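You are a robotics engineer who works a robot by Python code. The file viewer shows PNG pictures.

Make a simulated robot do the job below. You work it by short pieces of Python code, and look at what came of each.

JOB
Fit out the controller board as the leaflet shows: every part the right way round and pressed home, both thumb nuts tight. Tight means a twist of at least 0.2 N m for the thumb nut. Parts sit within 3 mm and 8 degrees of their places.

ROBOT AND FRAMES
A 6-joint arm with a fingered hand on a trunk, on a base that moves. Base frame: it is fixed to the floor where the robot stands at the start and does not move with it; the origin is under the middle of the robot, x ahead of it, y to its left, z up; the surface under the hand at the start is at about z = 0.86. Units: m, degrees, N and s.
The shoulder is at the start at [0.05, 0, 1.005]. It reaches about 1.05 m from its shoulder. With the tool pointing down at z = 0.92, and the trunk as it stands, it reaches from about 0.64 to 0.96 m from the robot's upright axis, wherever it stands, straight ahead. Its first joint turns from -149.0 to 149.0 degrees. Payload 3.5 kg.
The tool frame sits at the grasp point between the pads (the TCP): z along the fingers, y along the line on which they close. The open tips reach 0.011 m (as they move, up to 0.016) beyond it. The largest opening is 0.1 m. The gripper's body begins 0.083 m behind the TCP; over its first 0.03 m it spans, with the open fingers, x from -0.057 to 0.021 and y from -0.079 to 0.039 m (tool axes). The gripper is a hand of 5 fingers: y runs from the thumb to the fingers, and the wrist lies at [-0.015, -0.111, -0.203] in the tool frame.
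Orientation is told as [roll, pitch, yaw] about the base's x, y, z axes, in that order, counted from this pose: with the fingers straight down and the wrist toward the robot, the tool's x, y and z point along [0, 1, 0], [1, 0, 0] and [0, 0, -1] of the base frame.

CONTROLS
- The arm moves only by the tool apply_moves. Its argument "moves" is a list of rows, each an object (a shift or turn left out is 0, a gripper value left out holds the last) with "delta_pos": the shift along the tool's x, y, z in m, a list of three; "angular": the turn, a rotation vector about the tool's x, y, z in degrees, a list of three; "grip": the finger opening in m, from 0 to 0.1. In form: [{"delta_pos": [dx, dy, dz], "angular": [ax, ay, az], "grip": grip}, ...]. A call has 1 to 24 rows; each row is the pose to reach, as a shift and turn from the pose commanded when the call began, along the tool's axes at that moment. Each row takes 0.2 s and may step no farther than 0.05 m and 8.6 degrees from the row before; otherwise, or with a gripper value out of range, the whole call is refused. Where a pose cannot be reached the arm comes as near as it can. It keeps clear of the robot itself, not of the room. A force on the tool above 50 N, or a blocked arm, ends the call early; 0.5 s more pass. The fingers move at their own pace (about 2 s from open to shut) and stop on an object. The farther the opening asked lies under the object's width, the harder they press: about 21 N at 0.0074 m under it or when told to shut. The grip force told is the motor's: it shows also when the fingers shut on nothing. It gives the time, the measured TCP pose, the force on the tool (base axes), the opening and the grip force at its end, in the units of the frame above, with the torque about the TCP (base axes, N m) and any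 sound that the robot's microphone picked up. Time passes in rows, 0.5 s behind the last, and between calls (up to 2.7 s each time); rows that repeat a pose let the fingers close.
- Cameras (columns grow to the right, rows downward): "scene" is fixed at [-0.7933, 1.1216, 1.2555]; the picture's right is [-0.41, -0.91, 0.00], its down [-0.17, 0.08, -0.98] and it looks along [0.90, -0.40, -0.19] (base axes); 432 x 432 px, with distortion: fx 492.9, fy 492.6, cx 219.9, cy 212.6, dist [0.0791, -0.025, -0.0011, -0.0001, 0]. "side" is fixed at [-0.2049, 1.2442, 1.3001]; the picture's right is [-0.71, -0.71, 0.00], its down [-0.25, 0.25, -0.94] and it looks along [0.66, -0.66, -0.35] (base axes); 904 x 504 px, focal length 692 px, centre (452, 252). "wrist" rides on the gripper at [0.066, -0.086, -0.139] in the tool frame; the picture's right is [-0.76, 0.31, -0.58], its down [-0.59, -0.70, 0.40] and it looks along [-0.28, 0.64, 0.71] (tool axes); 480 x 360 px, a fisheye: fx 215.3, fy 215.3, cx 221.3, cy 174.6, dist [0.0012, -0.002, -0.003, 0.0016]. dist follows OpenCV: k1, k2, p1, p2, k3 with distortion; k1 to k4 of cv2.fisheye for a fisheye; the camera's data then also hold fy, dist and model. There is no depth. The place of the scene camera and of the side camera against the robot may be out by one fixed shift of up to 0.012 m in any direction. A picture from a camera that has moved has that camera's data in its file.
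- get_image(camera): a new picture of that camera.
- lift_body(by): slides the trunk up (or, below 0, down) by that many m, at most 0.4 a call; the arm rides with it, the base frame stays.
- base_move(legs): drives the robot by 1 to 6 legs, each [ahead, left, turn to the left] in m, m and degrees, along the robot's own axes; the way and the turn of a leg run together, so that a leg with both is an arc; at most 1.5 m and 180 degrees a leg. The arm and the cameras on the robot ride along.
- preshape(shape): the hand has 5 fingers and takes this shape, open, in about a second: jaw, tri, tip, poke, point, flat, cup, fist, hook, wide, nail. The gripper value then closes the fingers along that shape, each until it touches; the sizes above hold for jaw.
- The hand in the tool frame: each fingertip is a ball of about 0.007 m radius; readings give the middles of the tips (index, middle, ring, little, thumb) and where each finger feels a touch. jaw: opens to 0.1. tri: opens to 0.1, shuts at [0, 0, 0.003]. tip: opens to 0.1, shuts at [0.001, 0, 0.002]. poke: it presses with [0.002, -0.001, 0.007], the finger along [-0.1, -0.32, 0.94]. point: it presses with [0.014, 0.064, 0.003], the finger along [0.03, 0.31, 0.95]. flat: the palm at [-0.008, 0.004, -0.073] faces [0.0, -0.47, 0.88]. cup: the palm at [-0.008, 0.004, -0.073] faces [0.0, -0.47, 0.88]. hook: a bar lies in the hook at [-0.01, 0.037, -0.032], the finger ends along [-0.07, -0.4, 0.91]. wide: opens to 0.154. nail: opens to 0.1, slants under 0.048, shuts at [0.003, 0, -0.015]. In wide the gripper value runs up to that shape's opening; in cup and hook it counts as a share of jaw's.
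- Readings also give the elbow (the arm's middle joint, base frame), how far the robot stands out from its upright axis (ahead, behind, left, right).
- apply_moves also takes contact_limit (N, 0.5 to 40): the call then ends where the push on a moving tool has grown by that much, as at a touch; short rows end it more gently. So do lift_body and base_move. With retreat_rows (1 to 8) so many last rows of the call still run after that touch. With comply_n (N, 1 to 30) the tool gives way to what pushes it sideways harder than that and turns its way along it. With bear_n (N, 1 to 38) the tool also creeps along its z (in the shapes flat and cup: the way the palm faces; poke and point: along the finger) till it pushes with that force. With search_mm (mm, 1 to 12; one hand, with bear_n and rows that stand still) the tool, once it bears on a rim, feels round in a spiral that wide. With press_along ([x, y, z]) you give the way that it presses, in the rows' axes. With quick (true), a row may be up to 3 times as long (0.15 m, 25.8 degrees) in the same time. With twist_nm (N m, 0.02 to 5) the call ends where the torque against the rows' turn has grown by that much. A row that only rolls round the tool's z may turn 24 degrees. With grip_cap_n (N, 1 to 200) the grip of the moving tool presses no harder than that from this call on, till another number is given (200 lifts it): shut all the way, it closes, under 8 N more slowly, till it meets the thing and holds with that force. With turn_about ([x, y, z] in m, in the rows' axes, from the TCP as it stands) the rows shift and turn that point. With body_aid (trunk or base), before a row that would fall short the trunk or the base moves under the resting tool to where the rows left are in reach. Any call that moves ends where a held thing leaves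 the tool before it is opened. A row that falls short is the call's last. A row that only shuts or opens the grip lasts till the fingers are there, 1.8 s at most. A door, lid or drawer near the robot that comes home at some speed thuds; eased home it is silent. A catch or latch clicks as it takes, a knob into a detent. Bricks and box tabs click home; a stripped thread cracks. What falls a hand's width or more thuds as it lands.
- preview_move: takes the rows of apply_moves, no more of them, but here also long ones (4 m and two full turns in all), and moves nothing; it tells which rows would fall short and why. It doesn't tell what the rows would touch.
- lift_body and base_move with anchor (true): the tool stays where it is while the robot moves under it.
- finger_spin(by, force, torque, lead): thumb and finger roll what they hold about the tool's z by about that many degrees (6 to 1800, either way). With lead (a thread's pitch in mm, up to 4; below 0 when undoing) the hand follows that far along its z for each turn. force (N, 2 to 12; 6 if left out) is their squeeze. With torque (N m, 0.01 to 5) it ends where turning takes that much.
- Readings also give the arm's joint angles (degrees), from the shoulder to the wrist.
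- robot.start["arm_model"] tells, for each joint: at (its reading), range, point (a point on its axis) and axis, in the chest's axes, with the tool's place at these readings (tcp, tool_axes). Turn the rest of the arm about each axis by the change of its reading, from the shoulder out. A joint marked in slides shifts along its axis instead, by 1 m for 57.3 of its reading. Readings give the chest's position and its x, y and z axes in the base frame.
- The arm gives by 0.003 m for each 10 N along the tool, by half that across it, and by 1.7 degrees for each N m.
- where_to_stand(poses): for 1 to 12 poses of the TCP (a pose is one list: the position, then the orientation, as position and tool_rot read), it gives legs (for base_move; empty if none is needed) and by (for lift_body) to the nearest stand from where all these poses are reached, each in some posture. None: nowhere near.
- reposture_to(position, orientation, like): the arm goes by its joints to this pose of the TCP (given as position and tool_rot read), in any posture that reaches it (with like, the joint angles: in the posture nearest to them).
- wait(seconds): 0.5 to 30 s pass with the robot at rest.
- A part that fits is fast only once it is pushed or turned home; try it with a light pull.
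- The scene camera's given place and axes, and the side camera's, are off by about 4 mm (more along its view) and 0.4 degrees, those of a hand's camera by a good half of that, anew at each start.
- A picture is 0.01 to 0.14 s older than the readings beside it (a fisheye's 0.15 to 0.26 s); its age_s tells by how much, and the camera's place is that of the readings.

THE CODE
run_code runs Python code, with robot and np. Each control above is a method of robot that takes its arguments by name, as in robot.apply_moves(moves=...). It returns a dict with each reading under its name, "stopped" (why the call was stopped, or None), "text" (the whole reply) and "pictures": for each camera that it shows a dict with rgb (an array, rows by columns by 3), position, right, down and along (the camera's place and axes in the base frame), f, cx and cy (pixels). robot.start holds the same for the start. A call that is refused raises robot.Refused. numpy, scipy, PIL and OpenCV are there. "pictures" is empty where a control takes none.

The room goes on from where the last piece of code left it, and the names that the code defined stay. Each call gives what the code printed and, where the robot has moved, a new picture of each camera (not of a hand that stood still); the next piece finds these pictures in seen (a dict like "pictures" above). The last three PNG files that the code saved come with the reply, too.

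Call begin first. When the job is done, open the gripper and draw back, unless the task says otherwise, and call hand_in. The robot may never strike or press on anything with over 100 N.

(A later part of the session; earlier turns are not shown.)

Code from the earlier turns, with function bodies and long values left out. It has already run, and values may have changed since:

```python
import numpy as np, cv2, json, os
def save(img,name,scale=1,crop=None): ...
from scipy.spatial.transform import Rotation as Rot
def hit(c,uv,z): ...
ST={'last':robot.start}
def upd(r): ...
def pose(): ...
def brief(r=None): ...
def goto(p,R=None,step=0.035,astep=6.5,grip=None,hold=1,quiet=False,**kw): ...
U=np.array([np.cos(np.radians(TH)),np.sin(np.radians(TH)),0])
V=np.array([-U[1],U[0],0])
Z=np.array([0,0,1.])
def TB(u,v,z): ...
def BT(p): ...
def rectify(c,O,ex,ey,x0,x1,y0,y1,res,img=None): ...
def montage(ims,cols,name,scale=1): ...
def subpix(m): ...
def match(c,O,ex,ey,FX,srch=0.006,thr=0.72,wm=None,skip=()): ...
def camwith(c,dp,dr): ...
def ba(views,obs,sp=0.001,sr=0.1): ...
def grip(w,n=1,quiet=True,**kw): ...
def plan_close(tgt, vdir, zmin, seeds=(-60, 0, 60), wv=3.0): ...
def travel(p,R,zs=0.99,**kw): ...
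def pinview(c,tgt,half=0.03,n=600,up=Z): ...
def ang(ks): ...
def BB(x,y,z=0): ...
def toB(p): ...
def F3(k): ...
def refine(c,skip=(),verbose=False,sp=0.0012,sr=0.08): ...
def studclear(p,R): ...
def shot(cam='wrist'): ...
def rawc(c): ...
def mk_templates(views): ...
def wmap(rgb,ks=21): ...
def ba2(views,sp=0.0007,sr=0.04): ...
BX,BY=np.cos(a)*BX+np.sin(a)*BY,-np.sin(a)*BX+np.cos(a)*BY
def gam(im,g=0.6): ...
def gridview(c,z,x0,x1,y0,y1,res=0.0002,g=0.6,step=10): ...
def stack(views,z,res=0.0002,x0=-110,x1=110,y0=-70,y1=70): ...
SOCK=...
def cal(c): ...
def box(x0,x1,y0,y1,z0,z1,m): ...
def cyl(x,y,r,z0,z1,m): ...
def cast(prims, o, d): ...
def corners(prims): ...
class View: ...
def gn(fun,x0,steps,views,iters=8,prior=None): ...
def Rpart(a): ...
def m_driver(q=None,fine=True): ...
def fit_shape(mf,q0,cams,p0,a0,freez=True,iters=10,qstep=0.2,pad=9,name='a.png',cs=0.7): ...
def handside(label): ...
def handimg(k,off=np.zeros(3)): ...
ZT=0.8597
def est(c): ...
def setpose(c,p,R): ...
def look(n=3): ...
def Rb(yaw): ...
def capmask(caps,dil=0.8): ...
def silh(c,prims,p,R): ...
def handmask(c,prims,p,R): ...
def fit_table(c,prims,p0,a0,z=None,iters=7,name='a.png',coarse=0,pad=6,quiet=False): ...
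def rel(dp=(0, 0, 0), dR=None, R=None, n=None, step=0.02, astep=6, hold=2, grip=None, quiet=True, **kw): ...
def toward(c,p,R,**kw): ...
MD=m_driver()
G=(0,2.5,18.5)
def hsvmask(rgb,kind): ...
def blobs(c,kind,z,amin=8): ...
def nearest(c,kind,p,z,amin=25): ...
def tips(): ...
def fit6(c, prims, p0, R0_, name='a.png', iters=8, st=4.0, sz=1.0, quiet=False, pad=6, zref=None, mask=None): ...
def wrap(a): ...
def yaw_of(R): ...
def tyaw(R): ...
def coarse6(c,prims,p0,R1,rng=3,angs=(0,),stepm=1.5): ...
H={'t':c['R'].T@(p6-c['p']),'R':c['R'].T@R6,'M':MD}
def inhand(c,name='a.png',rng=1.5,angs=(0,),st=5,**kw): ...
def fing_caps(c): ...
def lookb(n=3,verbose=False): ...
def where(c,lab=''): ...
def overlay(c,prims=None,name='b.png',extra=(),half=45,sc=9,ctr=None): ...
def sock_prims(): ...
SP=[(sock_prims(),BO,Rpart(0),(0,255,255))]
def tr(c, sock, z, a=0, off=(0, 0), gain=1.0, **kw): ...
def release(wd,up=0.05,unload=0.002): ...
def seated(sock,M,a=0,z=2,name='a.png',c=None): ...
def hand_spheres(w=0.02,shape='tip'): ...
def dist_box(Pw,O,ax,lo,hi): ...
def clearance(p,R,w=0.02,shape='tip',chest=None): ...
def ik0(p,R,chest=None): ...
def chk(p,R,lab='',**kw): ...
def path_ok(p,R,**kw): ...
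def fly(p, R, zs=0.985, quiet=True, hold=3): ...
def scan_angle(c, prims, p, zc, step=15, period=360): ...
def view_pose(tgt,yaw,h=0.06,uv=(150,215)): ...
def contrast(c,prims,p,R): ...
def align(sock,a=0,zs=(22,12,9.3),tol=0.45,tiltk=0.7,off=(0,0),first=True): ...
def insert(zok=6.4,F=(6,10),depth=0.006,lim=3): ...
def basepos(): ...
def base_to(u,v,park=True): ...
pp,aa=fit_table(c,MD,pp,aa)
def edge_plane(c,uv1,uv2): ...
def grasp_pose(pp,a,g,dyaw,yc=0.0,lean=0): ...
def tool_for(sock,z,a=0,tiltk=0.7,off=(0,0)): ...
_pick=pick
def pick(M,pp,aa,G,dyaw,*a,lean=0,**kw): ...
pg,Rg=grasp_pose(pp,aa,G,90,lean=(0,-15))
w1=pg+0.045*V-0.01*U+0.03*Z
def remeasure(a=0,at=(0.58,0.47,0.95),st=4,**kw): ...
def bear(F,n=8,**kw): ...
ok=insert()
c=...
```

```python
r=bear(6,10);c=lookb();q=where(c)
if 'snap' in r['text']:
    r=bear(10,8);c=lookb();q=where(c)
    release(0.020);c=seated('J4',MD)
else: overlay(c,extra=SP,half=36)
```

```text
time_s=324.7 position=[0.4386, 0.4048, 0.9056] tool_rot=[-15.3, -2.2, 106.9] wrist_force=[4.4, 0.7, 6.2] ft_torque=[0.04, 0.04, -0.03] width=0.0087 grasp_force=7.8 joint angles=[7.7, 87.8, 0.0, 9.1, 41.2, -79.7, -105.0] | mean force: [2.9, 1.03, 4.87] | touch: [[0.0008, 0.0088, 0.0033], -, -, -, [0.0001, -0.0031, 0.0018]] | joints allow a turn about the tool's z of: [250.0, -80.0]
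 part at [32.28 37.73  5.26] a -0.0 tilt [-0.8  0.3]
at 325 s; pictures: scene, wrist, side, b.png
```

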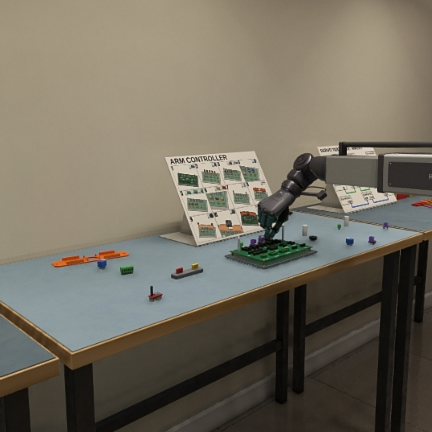

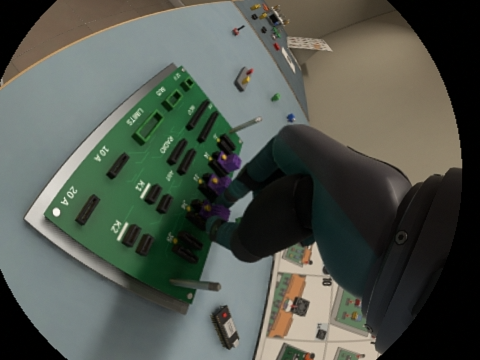

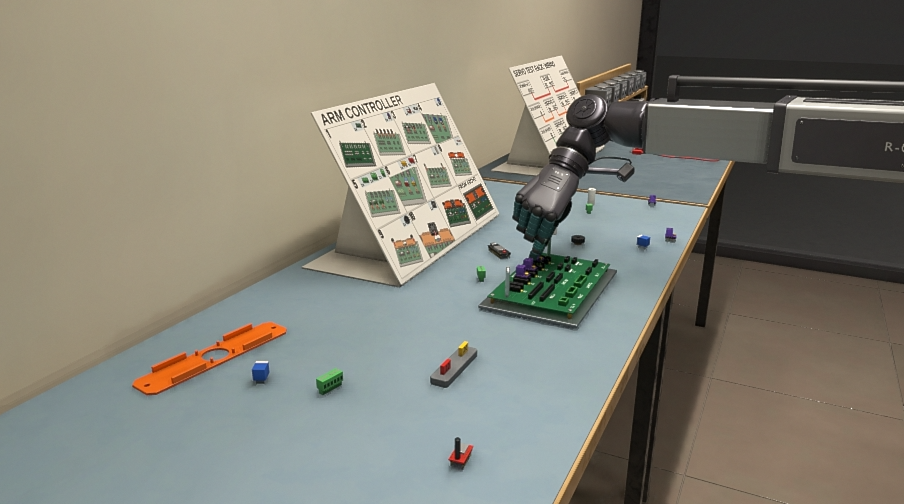

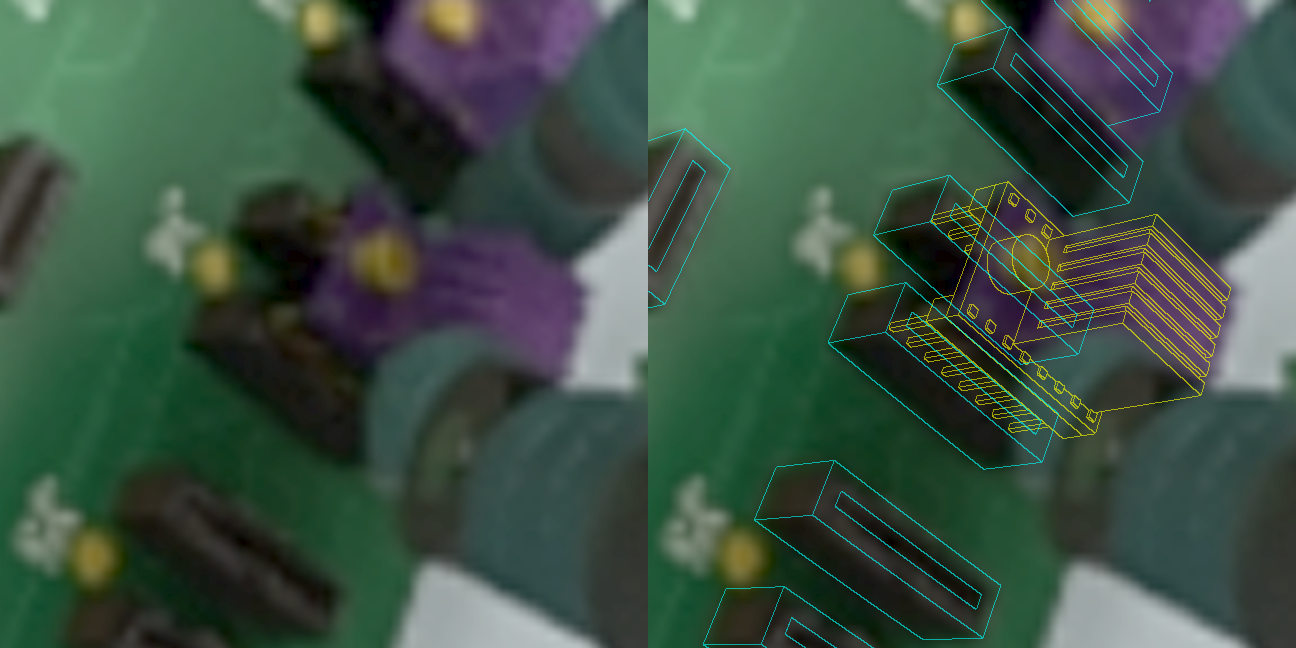

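```python
rel(0.0009*BY,hold=3,quiet=False)
r=bear(7,10);c=lookb();q=where(c)
if 'snap' in r['text']:
    r=bear(10,8);c=lookb();q=where(c)
    release(0.020);c=seated('J4',MD)
else: overlay(c,extra=SP,half=36)
```

```text
time_s=325.5 position=[0.4389, 0.4054, 0.9051] tool_rot=[-15.3, -2.2, 107.0] wrist_force=[3.4, 1.1, 4.8] ft_torque=[-0.02, 0.03, -0.02] width=0.0087 grasp_force=8.0 joint angles=[7.7, 87.8, 0.0, 9.1, 41.2, -79.7, -105.0] | mean force: [2.85, 1.5, 4.93] | touch: [[0.0012, 0.0087, 0.0036], -, -, -, [0.0005, -0.0024, 0.0022]] | joints allow a turn about the tool's z of: [250.0, -80.0]
time_s=327.7 position=[0.4379, 0.4034, 0.9006] tool_rot=[-15.3, -2.2, 107.0] wrist_force=[1.2, 1.4, 5.8] ft_torque=[0.04, 0.02, 0.0] width=0.0087 grasp_force=7.8 joint angles=[7.7, 87.5, 0.0, 9.1, 41.2, -79.5, -105.2] | mean force: [1.64, 0.9, 4.69] | touch: [[0.0014, 0.0098, 0.0031], -, -, -, [0.001, -0.0029, 0.0013]] | joints allow a turn about the tool's z of: [250.0, -80.0] | heard: snap
 part at [32.41 38.14  0.54] a 0.0 tilt [-0.9  0.4]
time_s=329.5 position=[0.4386, 0.4038, 0.9006] tool_rot=[-15.3, -2.2, 107.0] wrist_force=[1.7, 1.3, 10.9] ft_torque=[0.04, 0.0, 0.0] width=0.0089 grasp_force=7.8 joint angles=[7.8, 87.4, 0.0, 9.1, 41.3, -79.4, -105.3] | mean force: [1.08, 0.59, 9.1] | touch: [[0.0018, 0.0094, 0.003], -, -, -, [-0.0003, -0.0035, 0.0018]] | joints allow a turn about the tool's z of: [250.0, -80.0]
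 part at [32.42 38.01  0.21] a 0.0 tilt [-0.8  0.3]
  w 0.0194 F 0.1 idx [-0.2 17.6  3.7] mid [ -8.9 -12.4 -34.8] th [  0.3 -18.1   2.8] touch None
seated J4 z [2.23] rms 8.2
at 335 s; pictures: scene, wrist, side, a.png
```

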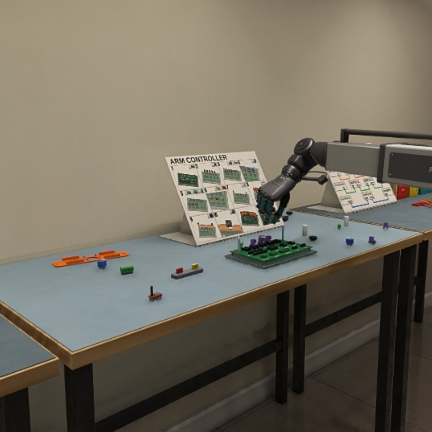

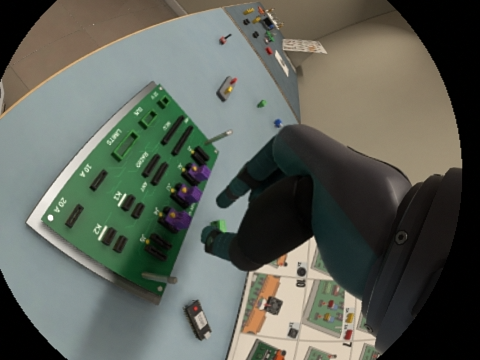

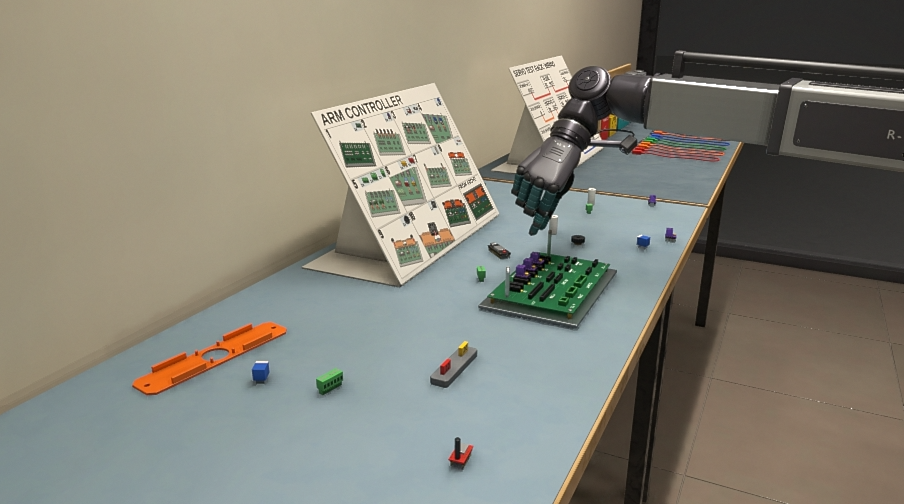

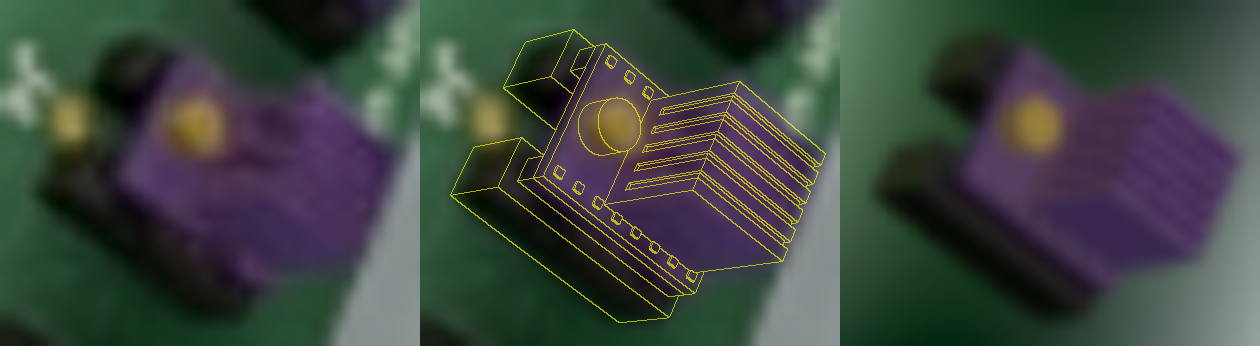

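```python
fly(TB(0.42,-0.10,1.10),Rb(0),zs=1.05)
c1=look(2)
Rl=Rot.from_rotvec(V*np.radians(0)).as_matrix()@Rb(-75)
fly(TB(0.25,-0.25,1.10),Rl,zs=1.05);c2=look(2)
Rl=Rb(-135);print(ik0(TB(0.05,-0.45,1.1),Rl))
def floorview(c): 
    im=gam(rectify(c,TB(0,0,0),-V,U,-1.0,1.4,-1.2,0.8,0.004),0.7).copy()
    b,_=basepos();cv2.circle(im,(int((-b[1]+1.0)/0.004),int((0.8-b[0])/0.004)),int(0.33/0.004),(255,0,0),1);return im
montage([floorview(c1),floorview(c2)],2,'a.png');save(c1['rgb'],'b.png',2)
```

```text
(array([ 66.8029, 106.1837,   0.    ,   9.2266, -34.1506, -90.6167,  63.4981]), np.float64(24.38331432822963))
at 343 s; pictures: scene, wrist, side, a.png, b.png
```

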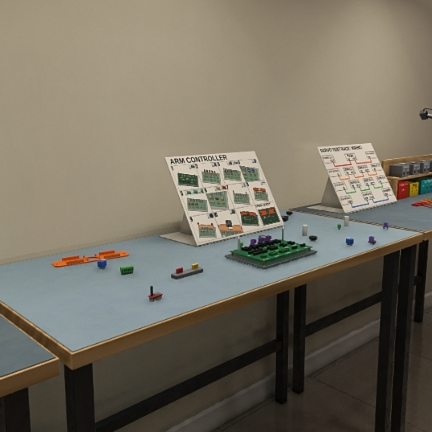

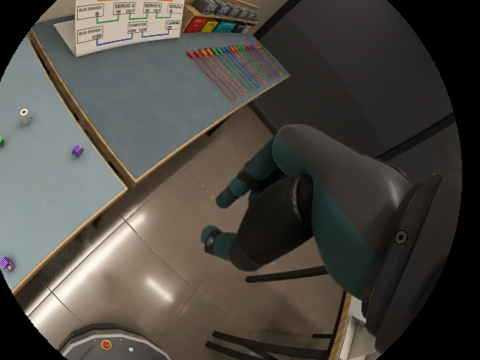

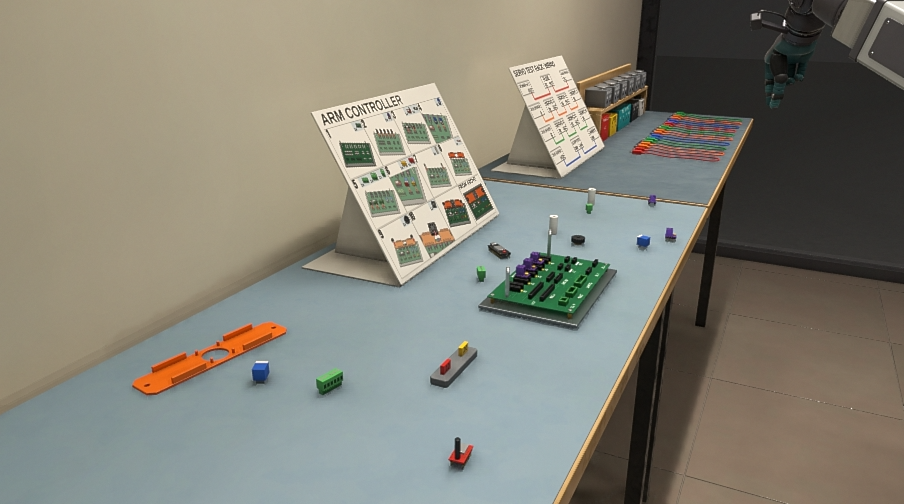

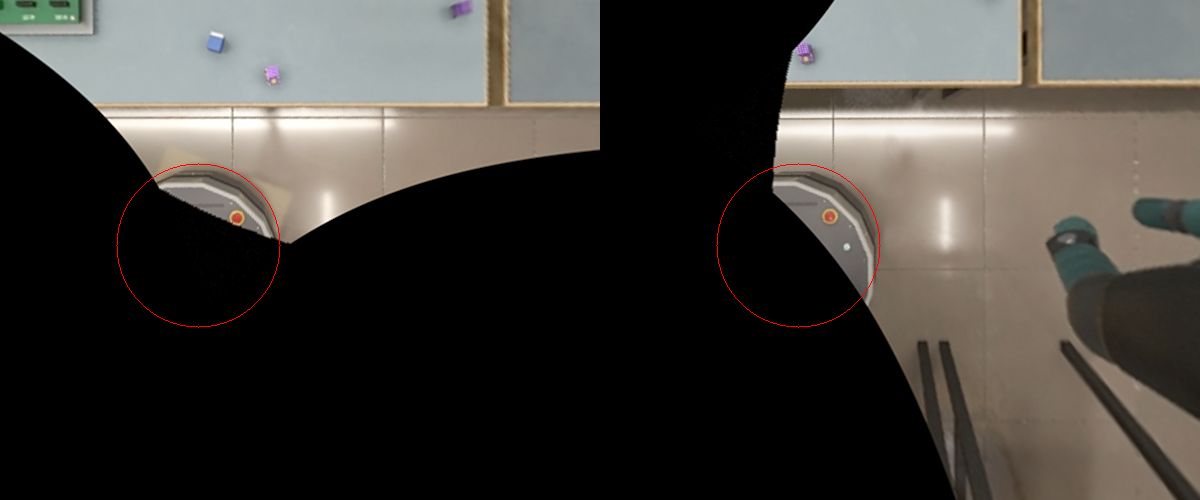

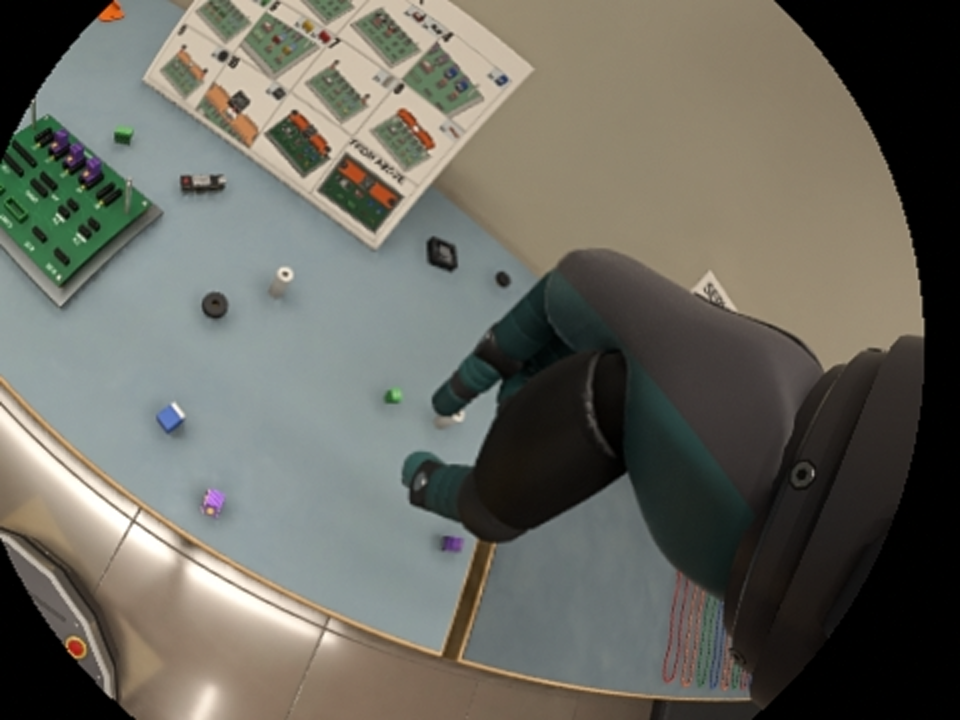

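```python
print(BT(hit(c2,[(346,292),(341,320),(331,357)],0.86)),BT(hit(c2,[(247,280),(207,344),(213,333)],0.0)))
print(ST['last']['stands out'],basepos())
fly(TB(0.08,-0.40,1.12),Rb(-125),zs=1.10);c3=look(2)
save(gam(c3['rgb'],0.7),'a.png',2.4)
im=gam(rectify(c3,TB(0,0,0.86),-V,U,-0.6,1.0,-1.0,0.4,0.002),0.7).copy()
for u_ in np.arange(-1,0.41,0.1): cv2.putText(im,'%.1f'%u_,(0,int((0.4-u_)/0.002)+4),0,0.4,(255,255,0),1);cv2.line(im,(30,int((0.4-u_)/0.002)),(50,int((0.4-u_)/0.002)),(255,255,0),1)
save(im,'b.png')
```

```text
[[-0.4711 -0.6204  0.86  ]
 [-0.4837 -0.496   0.86  ]
 [-0.4928 -0.3413  0.86  ]] [[-0.5835 -0.85    0.    ]
 [-0.5738 -0.2842  0.    ]
 [-0.5656 -0.3714  0.    ]]
[0.483, 0.341, 0.32, 0.504] (array([-0.181,  0.205]), 19.2)
at 346 s; pictures: scene, wrist, side, a.png, b.png
```

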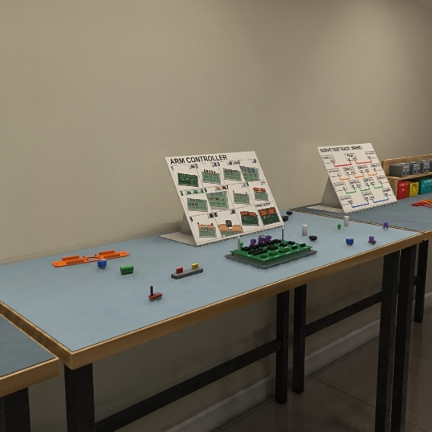

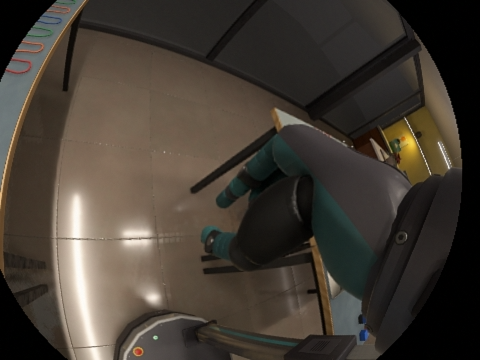

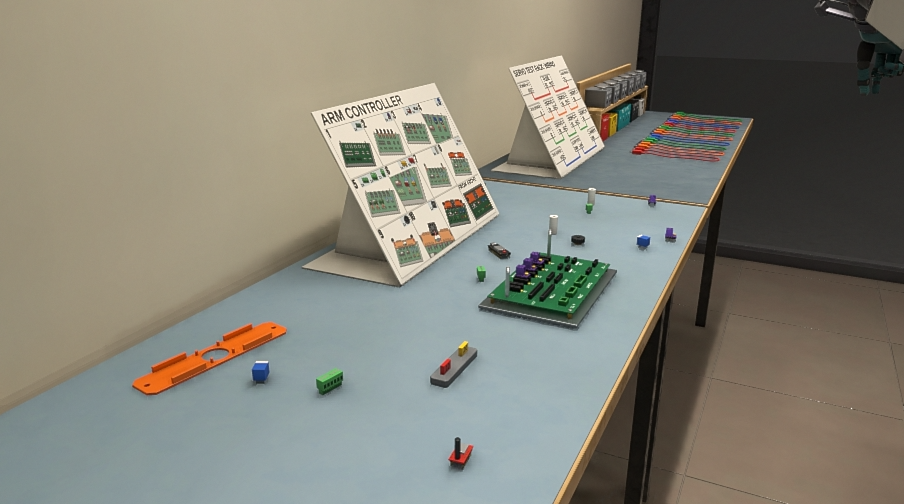

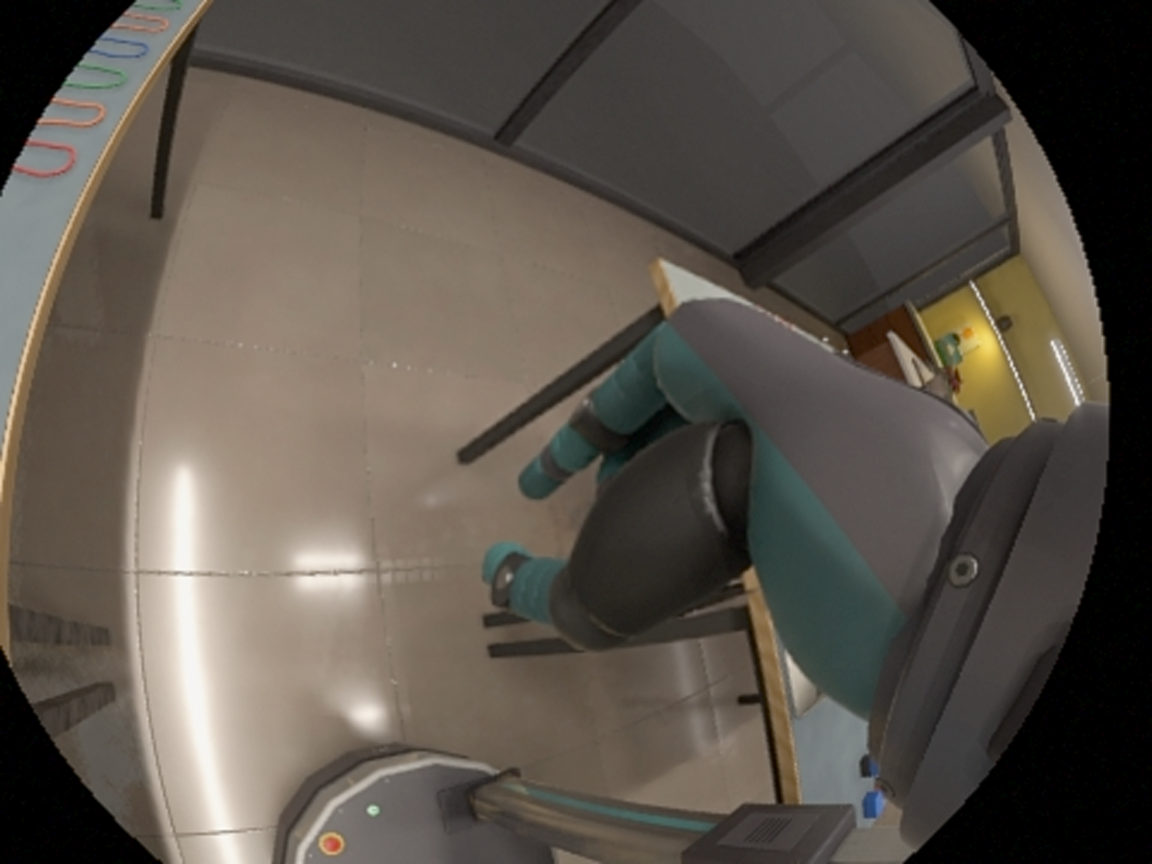

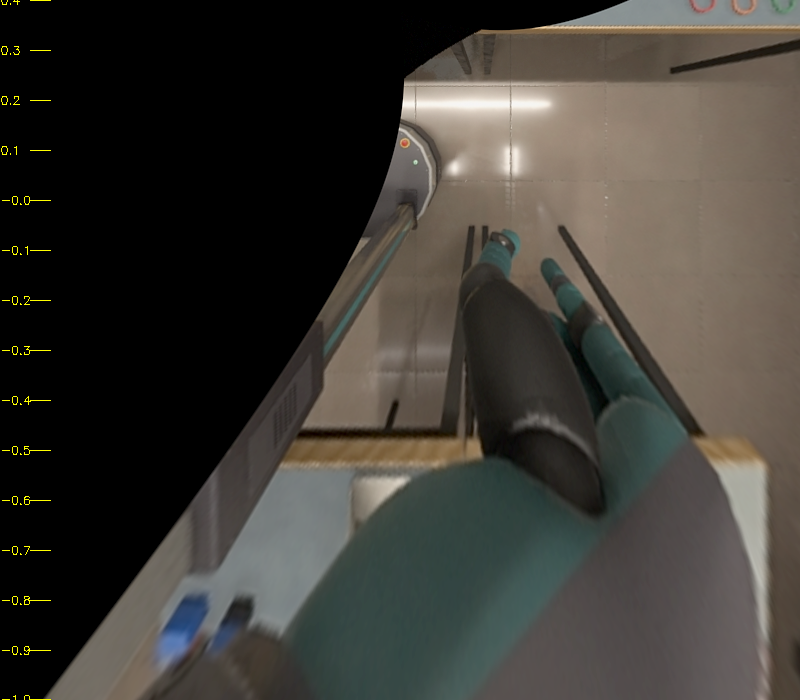

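```python
fly(TB(0.42,-0.10,1.08),Rb(-20),zs=1.08)
def base_to(u,v,park=True):
    assert -0.145<=u<=0.0
    b,hd=basepos()
    if park: fly(TB(b[0]+0.67,b[1],1.02),Rb(0),zs=1.02)
    d=TB(u-b[0],v-b[1],0);h=np.radians(hd)
    r=upd(robot.base_move(legs=[[float(d[0]*np.cos(h)+d[1]*np.sin(h)),float(-d[0]*np.sin(h)+d[1]*np.cos(h)),0]]))
    if r['stopped']: brief(r)
    upd(robot.wait(seconds=0.5))
    print('base',basepos(),'tcp',BT(pose()[0]))
base_to(-0.135,0.205,park=False);base_to(-0.135,0.29,park=False)
for k in('purple','blue','green','black','white'):
    print(k,[(BT(p_).round(3).tolist(),int(a_)) for p_,a_ in blobs(c1,k,ZT+0.012) if 0.34<p_@U<0.95 and -0.36<p_@V<0.14 and a_<400])
def survey(kind,M,tg,yaw,zc=0.015,h=0.06,uv=(150,215),period=360,name='a.png'):
    pv,Rv=view_pose(tg,yaw,h,uv);chk(pv,Rv);fly(pv,Rv)
    c=look();q_,d_=nearest(c,kind,tg,ZT+zc);print(BT(q_),d_)
    pp,aa=scan_angle(c,M,q_,0,period=period);return fit_table(c,M,pp,aa,name=name)
grip(0.025,1)
p5,a5=survey('purple',MD,TB(0.464,-0.29,0.875),-40,name='a.png')
p4,a4=survey('purple',MD,TB(0.386,-0.065,0.875),0,name='b.png')
for p_,a_ in((p4,a4),(p5,a5)):
    for dy in(90,-90,0): chk(*grasp_pose(p_,a_,G,dy),lab=str(dy),w=0.025)
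```

```text
base (array([-0.1324,  0.2051]), 19.1) tcp [ 0.468  -0.1019  1.0781]
base (array([-0.1352,  0.2843]), 19.3) tcp [ 0.466  -0.0188  1.0782]
purple [([0.385, -0.05, 0.872], 72), ([0.46, -0.27, 0.872], 60)]
blue [([0.421, 0.02, 0.872], 12)]
green [([0.782, 0.14, 0.872], 10), ([0.781, 0.123, 0.872], 10), ([0.775, 0.103, 0.872], 8), ([0.768, 0.015, 0.872], 140), ([0.565, -0.146, 0.872], 25)]
black [([0.791, 0.056, 0.872], 8), ([0.798, -0.001, 0.872], 27), ([0.76, -0.004, 0.872], 9), ([0.797, -0.119, 0.872], 141), ([0.85, -0.221, 0.872], 32), ([0.523, 0.045, 0.872], 29), ([0.712, -0.254, 0.872], 317), ([0.616, -0.211, 0.872], 253)]
white [([0.611, 0.017, 0.872], 52), ([0.43, 0.016, 0.872], 25), ([0.595, -0.228, 0.872], 17)]
 tcp [ 0.447 -0.331  0.92 ] yaw -40 q [ 52.  90.   0.  13.   9. -54. -15.] margin 48 {'leaf': np.float64(0.364), 'wall': np.float64(0.467), 'stud': np.float64(0.4155)}
[ 0.4599 -0.2712  0.8747] 0.019218532265501066
scan [(np.float64(9.2), 105), (np.float64(9.9), -75), (np.float64(10.4), -165), (np.float64(10.7), 15), (np.float64(11.1), 120)]
fit [ 0.461  -0.2734  0.8597] a 106.5 rms 6.1 sd [0.06 0.06 0.44] in tool mm [ 54.7 -28.9  58.7]
 tcp [ 0.4   -0.107  0.92 ] yaw 0 q [ 48.  90.   0.   4.  29. -66. -54.] margin 43 {'leaf': np.float64(0.296), 'wall': np.float64(0.512), 'stud': np.float64(0.2968)}
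[ 0.3839 -0.0509  0.8747] 0.014281189010621599
scan [(np.float64(10.9), 15), (np.float64(11.5), 0), (np.float64(13.2), 30), (np.float64(13.4), 105), (np.float64(13.6), -165)]
fit [ 0.3818 -0.051   0.8597] a 10.8 rms 6.5 sd [0.04 0.04 0.3 ] in tool mm [ 59.2 -19.   59.9]
90 tcp [ 0.385 -0.05   0.881] yaw 101 q [  42.   87.    0.   11.   24. -115. -137.] margin 0 {'leaf': np.float64(0.286), 'wall': np.float64(0.472), 'stud': np.float64(0.2213)}
-90 tcp [ 0.383 -0.051  0.881] yaw -79 q [ 28.  85.   0.   1. -32. -64.  60.] margin 8 {'leaf': np.float64(0.291), 'wall': np.float64(0.495), 'stud': np.float64(0.1685)}
0 tcp [ 0.384 -0.052  0.881] yaw 11 q [ 46.  85.   0.   3.  33. -67. -65.] margin 25 {'leaf': np.float64(0.29), 'wall': np.float64(0.521), 'stud': np.float64(0.2445)}
90 tcp [ 0.46  -0.27   0.881] yaw -164 q [  39.   87.    0.   20.  -31. -108.  121.] margin -9 {'leaf': np.float64(0.239), 'wall': np.float64(0.331), 'stud': np.float64(0.3733)}
-90 tcp [ 0.461 -0.272  0.881] yaw 16 q [ 54.  87.   0.  16.  36. -76. -76.] margin 34 {'leaf': np.float64(0.314), 'wall': np.float64(0.442), 'stud': np.float64(0.428)}
0 tcp [ 0.461 -0.271  0.881] yaw 106 q [  48.   87.    0.   23.   17. -120. -150.] margin -44 {'leaf': np.float64(0.293), 'wall': np.float64(0.386), 'stud': np.float64(0.4055)}
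at 365 s; pictures: scene, wrist, side, a.png, b.png
```

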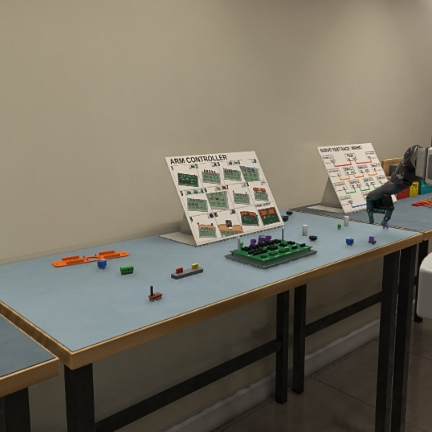

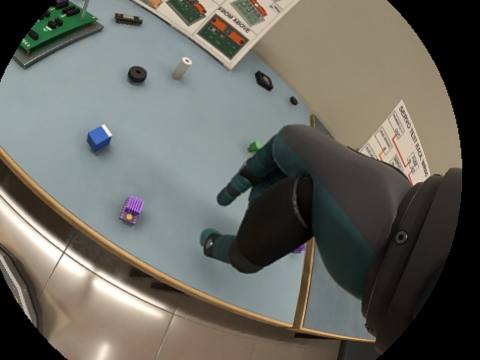

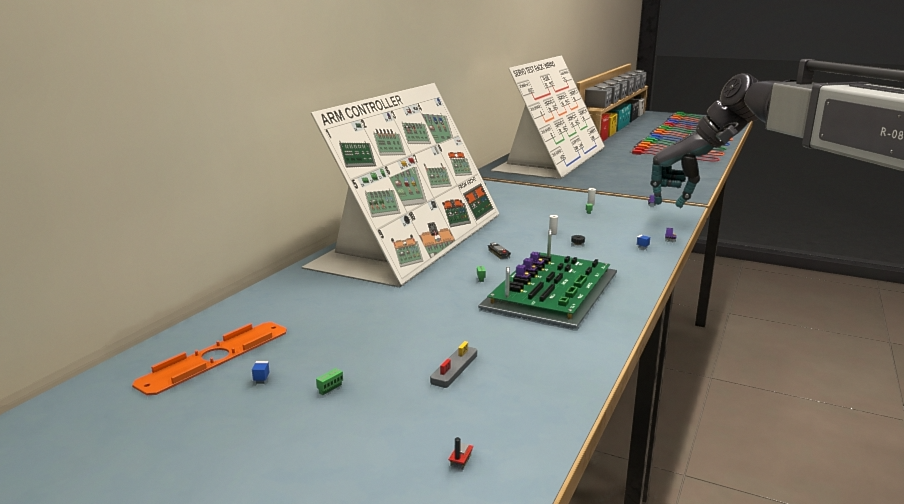

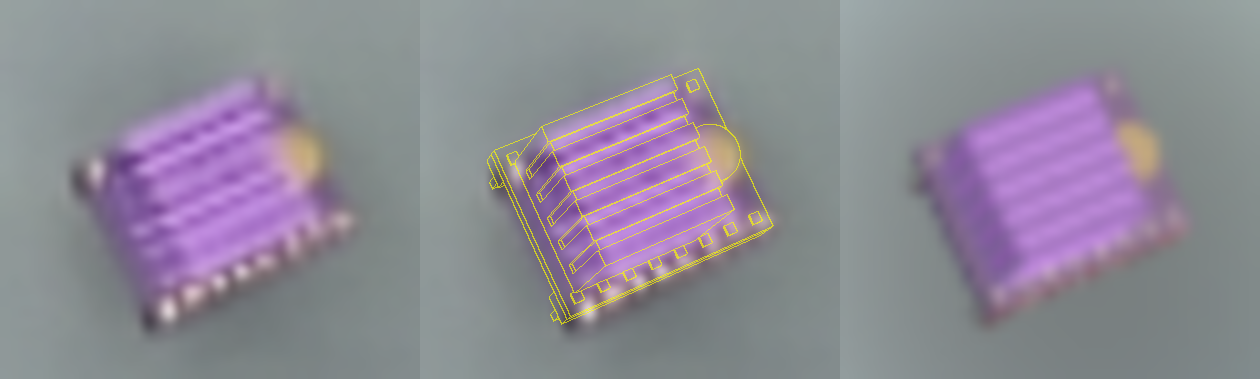

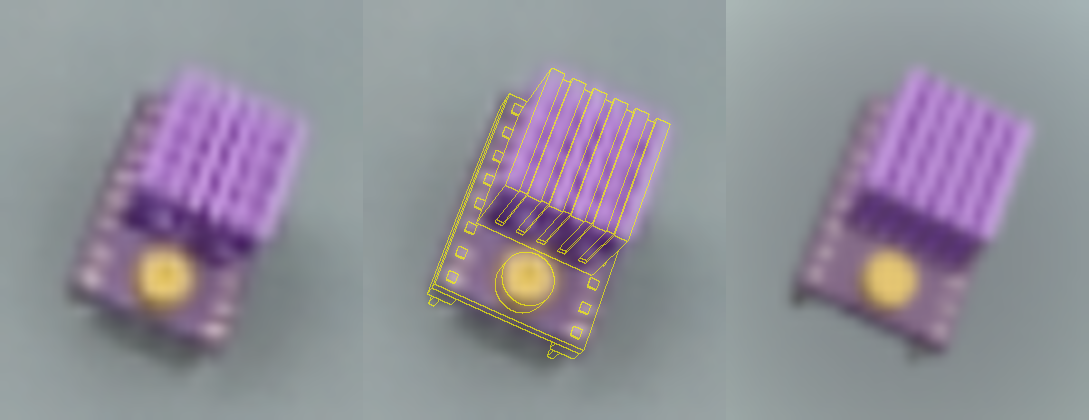

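```python
GY=(0,3,20.6)
pick(MD,p4,a4,GY,0,0.025,0.004,closesteps=[0.012,0.004])
```

```text
hover 0 [ 0.3816 -0.0504  0.8597] 11.1 contrast 69
 hover 1 [ 0.3809 -0.0507  0.8597] 10.2 contrast 59
 hover 2 [ 0.3818 -0.0508  0.8597] 11.8 contrast 54
  err [ 1.1  1.1 -0.8] 1.3
 hover 3 [ 0.3817 -0.051   0.8597] 11.1 contrast 57
  err [-0.1  0.1 -0.5] -0.4
  w 0.0204 F 7.5 idx [ 1.  12.1  2.3] mid [ -8.1 -16.  -48.1] th [ -0.7 -11.    1. ] touch [[0.4, 7.3, 2.1], None, None, None, [1.2, -5.7, 1.5]]
fit6 in tool [ 1.8 -3.5 23.8] axis in tool deg [-0.2 -1.8] a 13.1 rel yaw -1.6 rms 3.7 sd [0.15 0.1  0.09 0.68 0.75 0.48]
  w 0.0204 F 7.7 idx [ 1.  12.1  2.3] mid [ -8.1 -16.  -48.1] th [ -0.7 -11.    1. ] touch [[0.7, 5.9, 2.1], None, None, None, [0.8, -5.5, 1.7]]
fit6 in tool [ 0.3 -0.5 23.8] axis in tool deg [0.3 0.2] a 13.6 rel yaw -2.1 rms 3.5 sd [0.1  0.04 0.08 0.37 0.45 0.33]
at 378 s; pictures: scene, wrist, side, a.png, b.png, c.png
```

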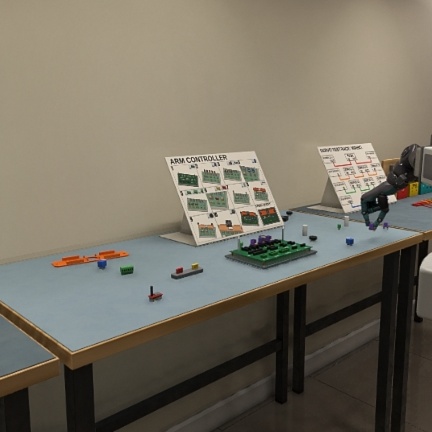

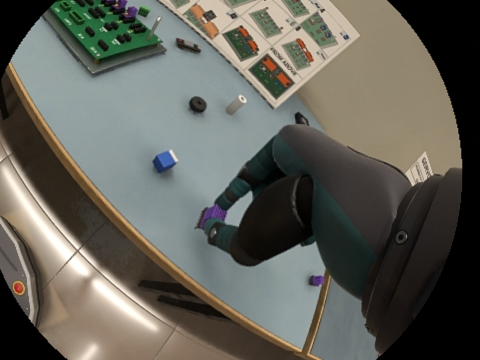

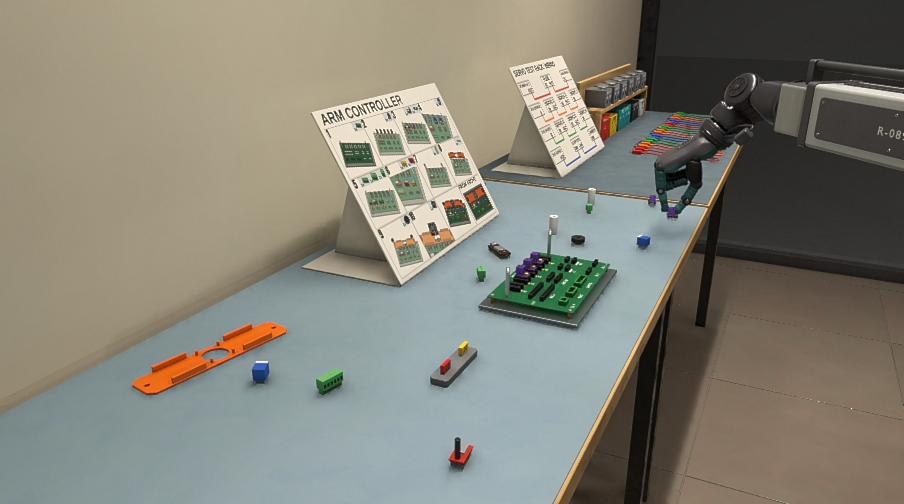

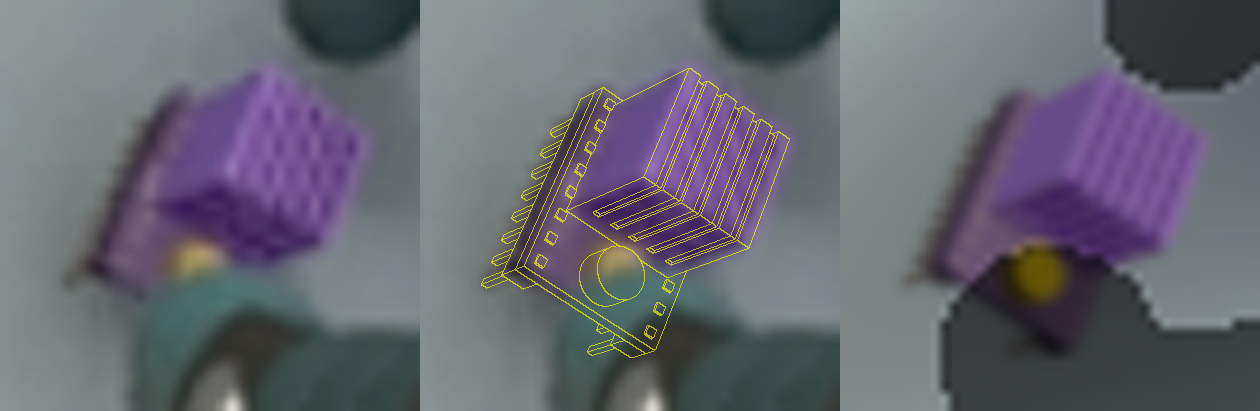

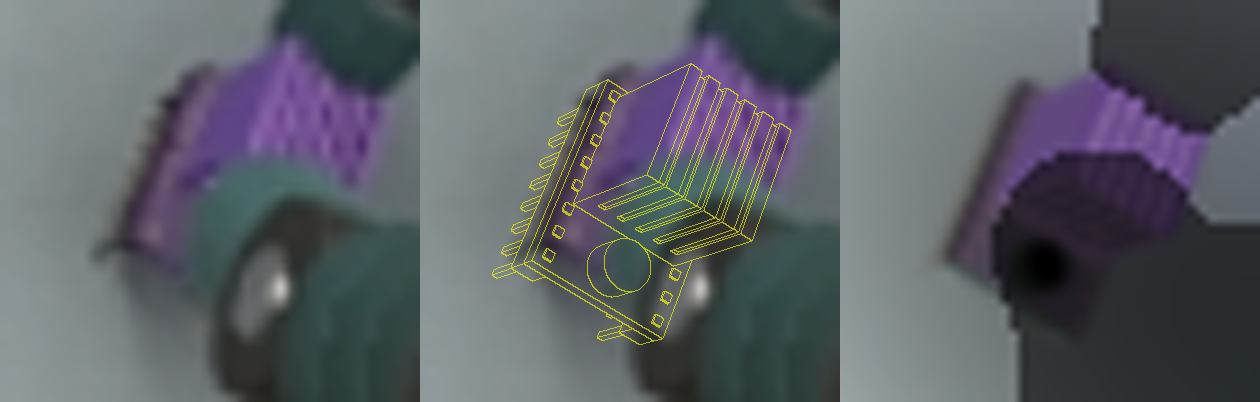

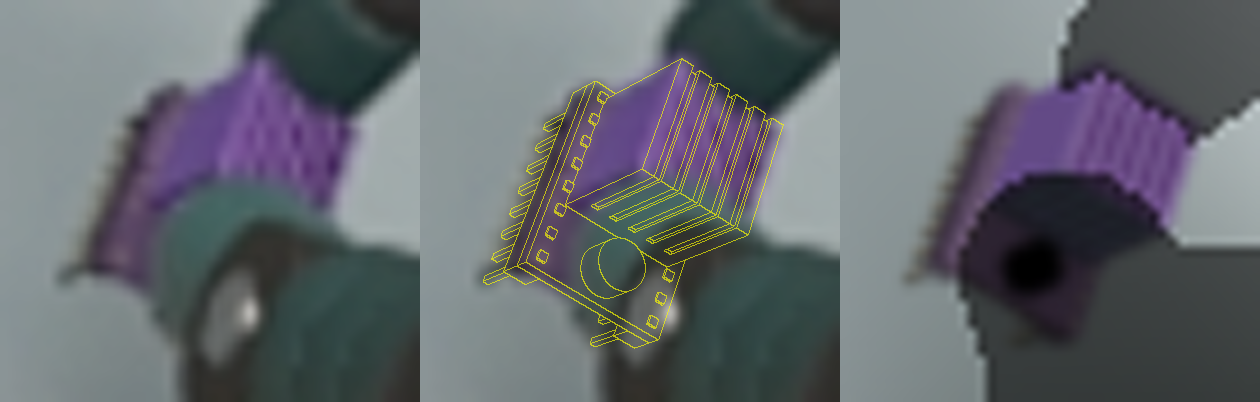

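```python
c=look(8);p0=c['p']+c['R']@H['t'];fit6(c,MD,p0,c['R']@H['R'],sz=10,name=None)
def touch_down(h0=0.003,F=1.2):
    c=look(1);h=(c['p']+c['R']@H['t'])[2]-ZT
    rel([0,0,-(h-h0)],step=0.01,hold=3,contact_limit=3)
    zs=[]
    for k in range(9):
        r=rel([0,0,-0.001],hold=4);c=look(1);f=r.get('mean force',r['wrist_force'])[2];zs.append(((c['p'][2]-ZT)*1000,f))
        if f>2.5: break
    print(np.array(zs).round(2).tolist());return zs
zs=touch_down()
tips();c=look(4);fit6(c,MD,c['p']+c['R']@H['t'],c['R']@H['R'],sz=0.1,zref=ZT,name='a.png')
```

```text
fit6 in tool [ 0.4 -0.7 23.7] axis in tool deg [0.2 0.6] a 13.4 rel yaw -1.9 rms 3.6 sd [0.19 0.04 0.26 0.4  0.52 0.3 ]
[[26.3, -0.04], [25.19, -0.48], [24.72, -0.01], [23.26, 0.77], [22.91, 1.9], [22.96, 1.87], [22.25, 6.99]]
  w 0.0208 F 8.0 idx [ 1.  12.1  2.3] mid [ -8.1 -16.  -48.1] th [ -0.7 -11.    1. ] touch [[1.4, 6.7, 0.9], None, None, None, [-0.2, -6.9, 4.4]]
fit6 in tool [ 0.8 -1.4 22.2] axis in tool deg [ 0.4 -0.9] a 12.4 rel yaw -0.9 rms 3.5 sd [0.14 0.06 0.08 0.47 0.63 0.36]
at 388 s; pictures: scene, wrist, side, a.png
```

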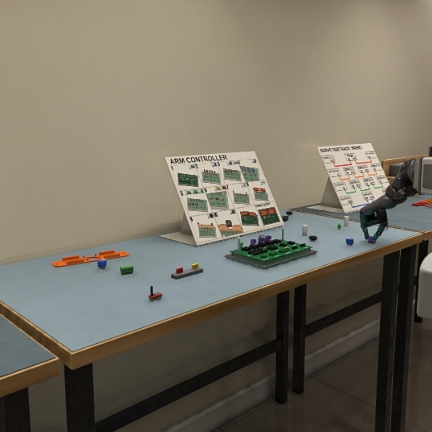

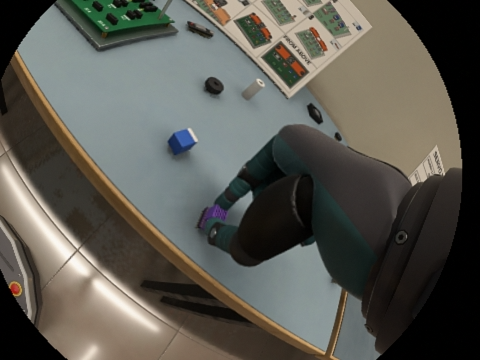

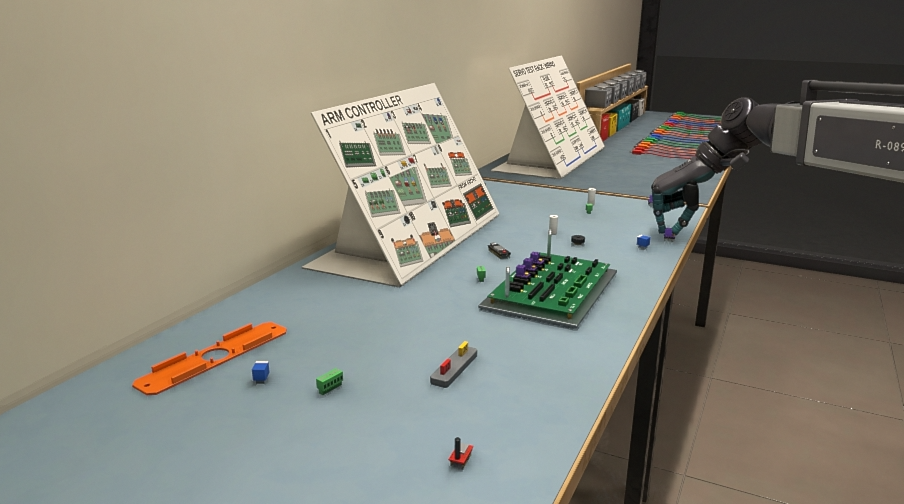

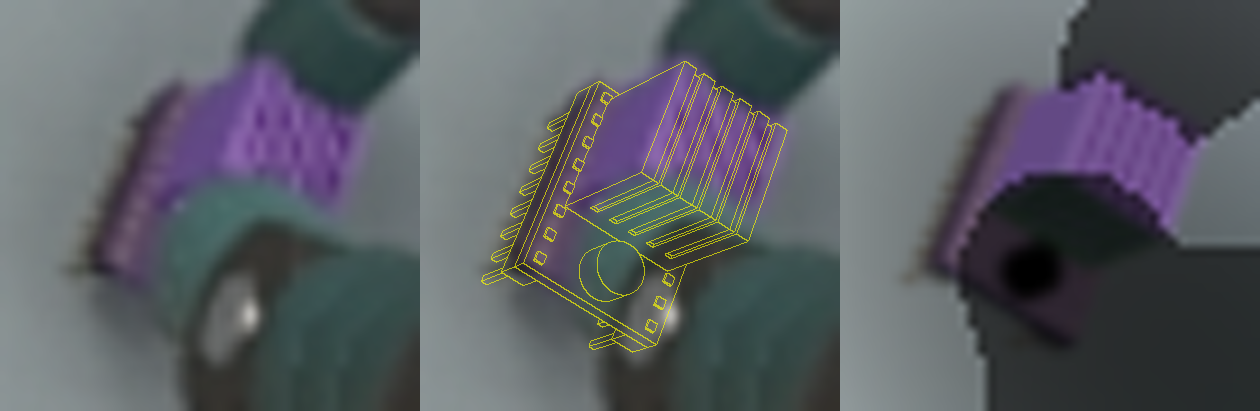

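```python
H['t'][2]=0.0233
rel([0,0,0.04],step=0.008,hold=3)
remeasure(at=(0.50,0.10,0.93))
print(clearance(*tool_for('J1',0),w=0.008),ik0(*tool_for('J1',0)))
c=align('J1');overlay(c,extra=SP,half=36)
```

```text
w 0.0207 F 8.9 idx [ 1.  12.1  2.3] mid [ -8.1 -16.  -48.1] th [ -0.7 -11.    1. ] touch [[1.0, 7.3, 2.4], None, None, None, [2.1, -5.5, 1.6]]
fit6 in tool [ 0.5 -1.  23.3] axis in tool deg [0.3 1.5] a -0.9 rel yaw -1.1 rms 4.6 sd [0.15 0.07 0.1  0.52 0.75 0.46]
{'leaf': np.float64(0.158), 'wall': np.float64(0.37), 'stud': np.float64(0.0213)} (array([ -4.0296,  87.6585,   0.    ,   2.0572,  -4.4459, -49.8093,   7.3708]), np.float64(20.572250480986728))
 part at [-64.25  39.39  20.76] a -0.1 tilt [0.  0.4]
 part at [-64.96  37.64  11.65] a -0.1 tilt [0.  0.5]
 part at [-64.18  38.55   9.76] a -0.1 tilt [-0.   0.5]
 part at [-64.2   38.54   9.79] a -0.1 tilt [-0.   0.5]
 part at [-64.28  37.17   9.01] a -0.1 tilt [0.  0.5]
at 403 s; pictures: scene, wrist, side, a.png, b.png
```

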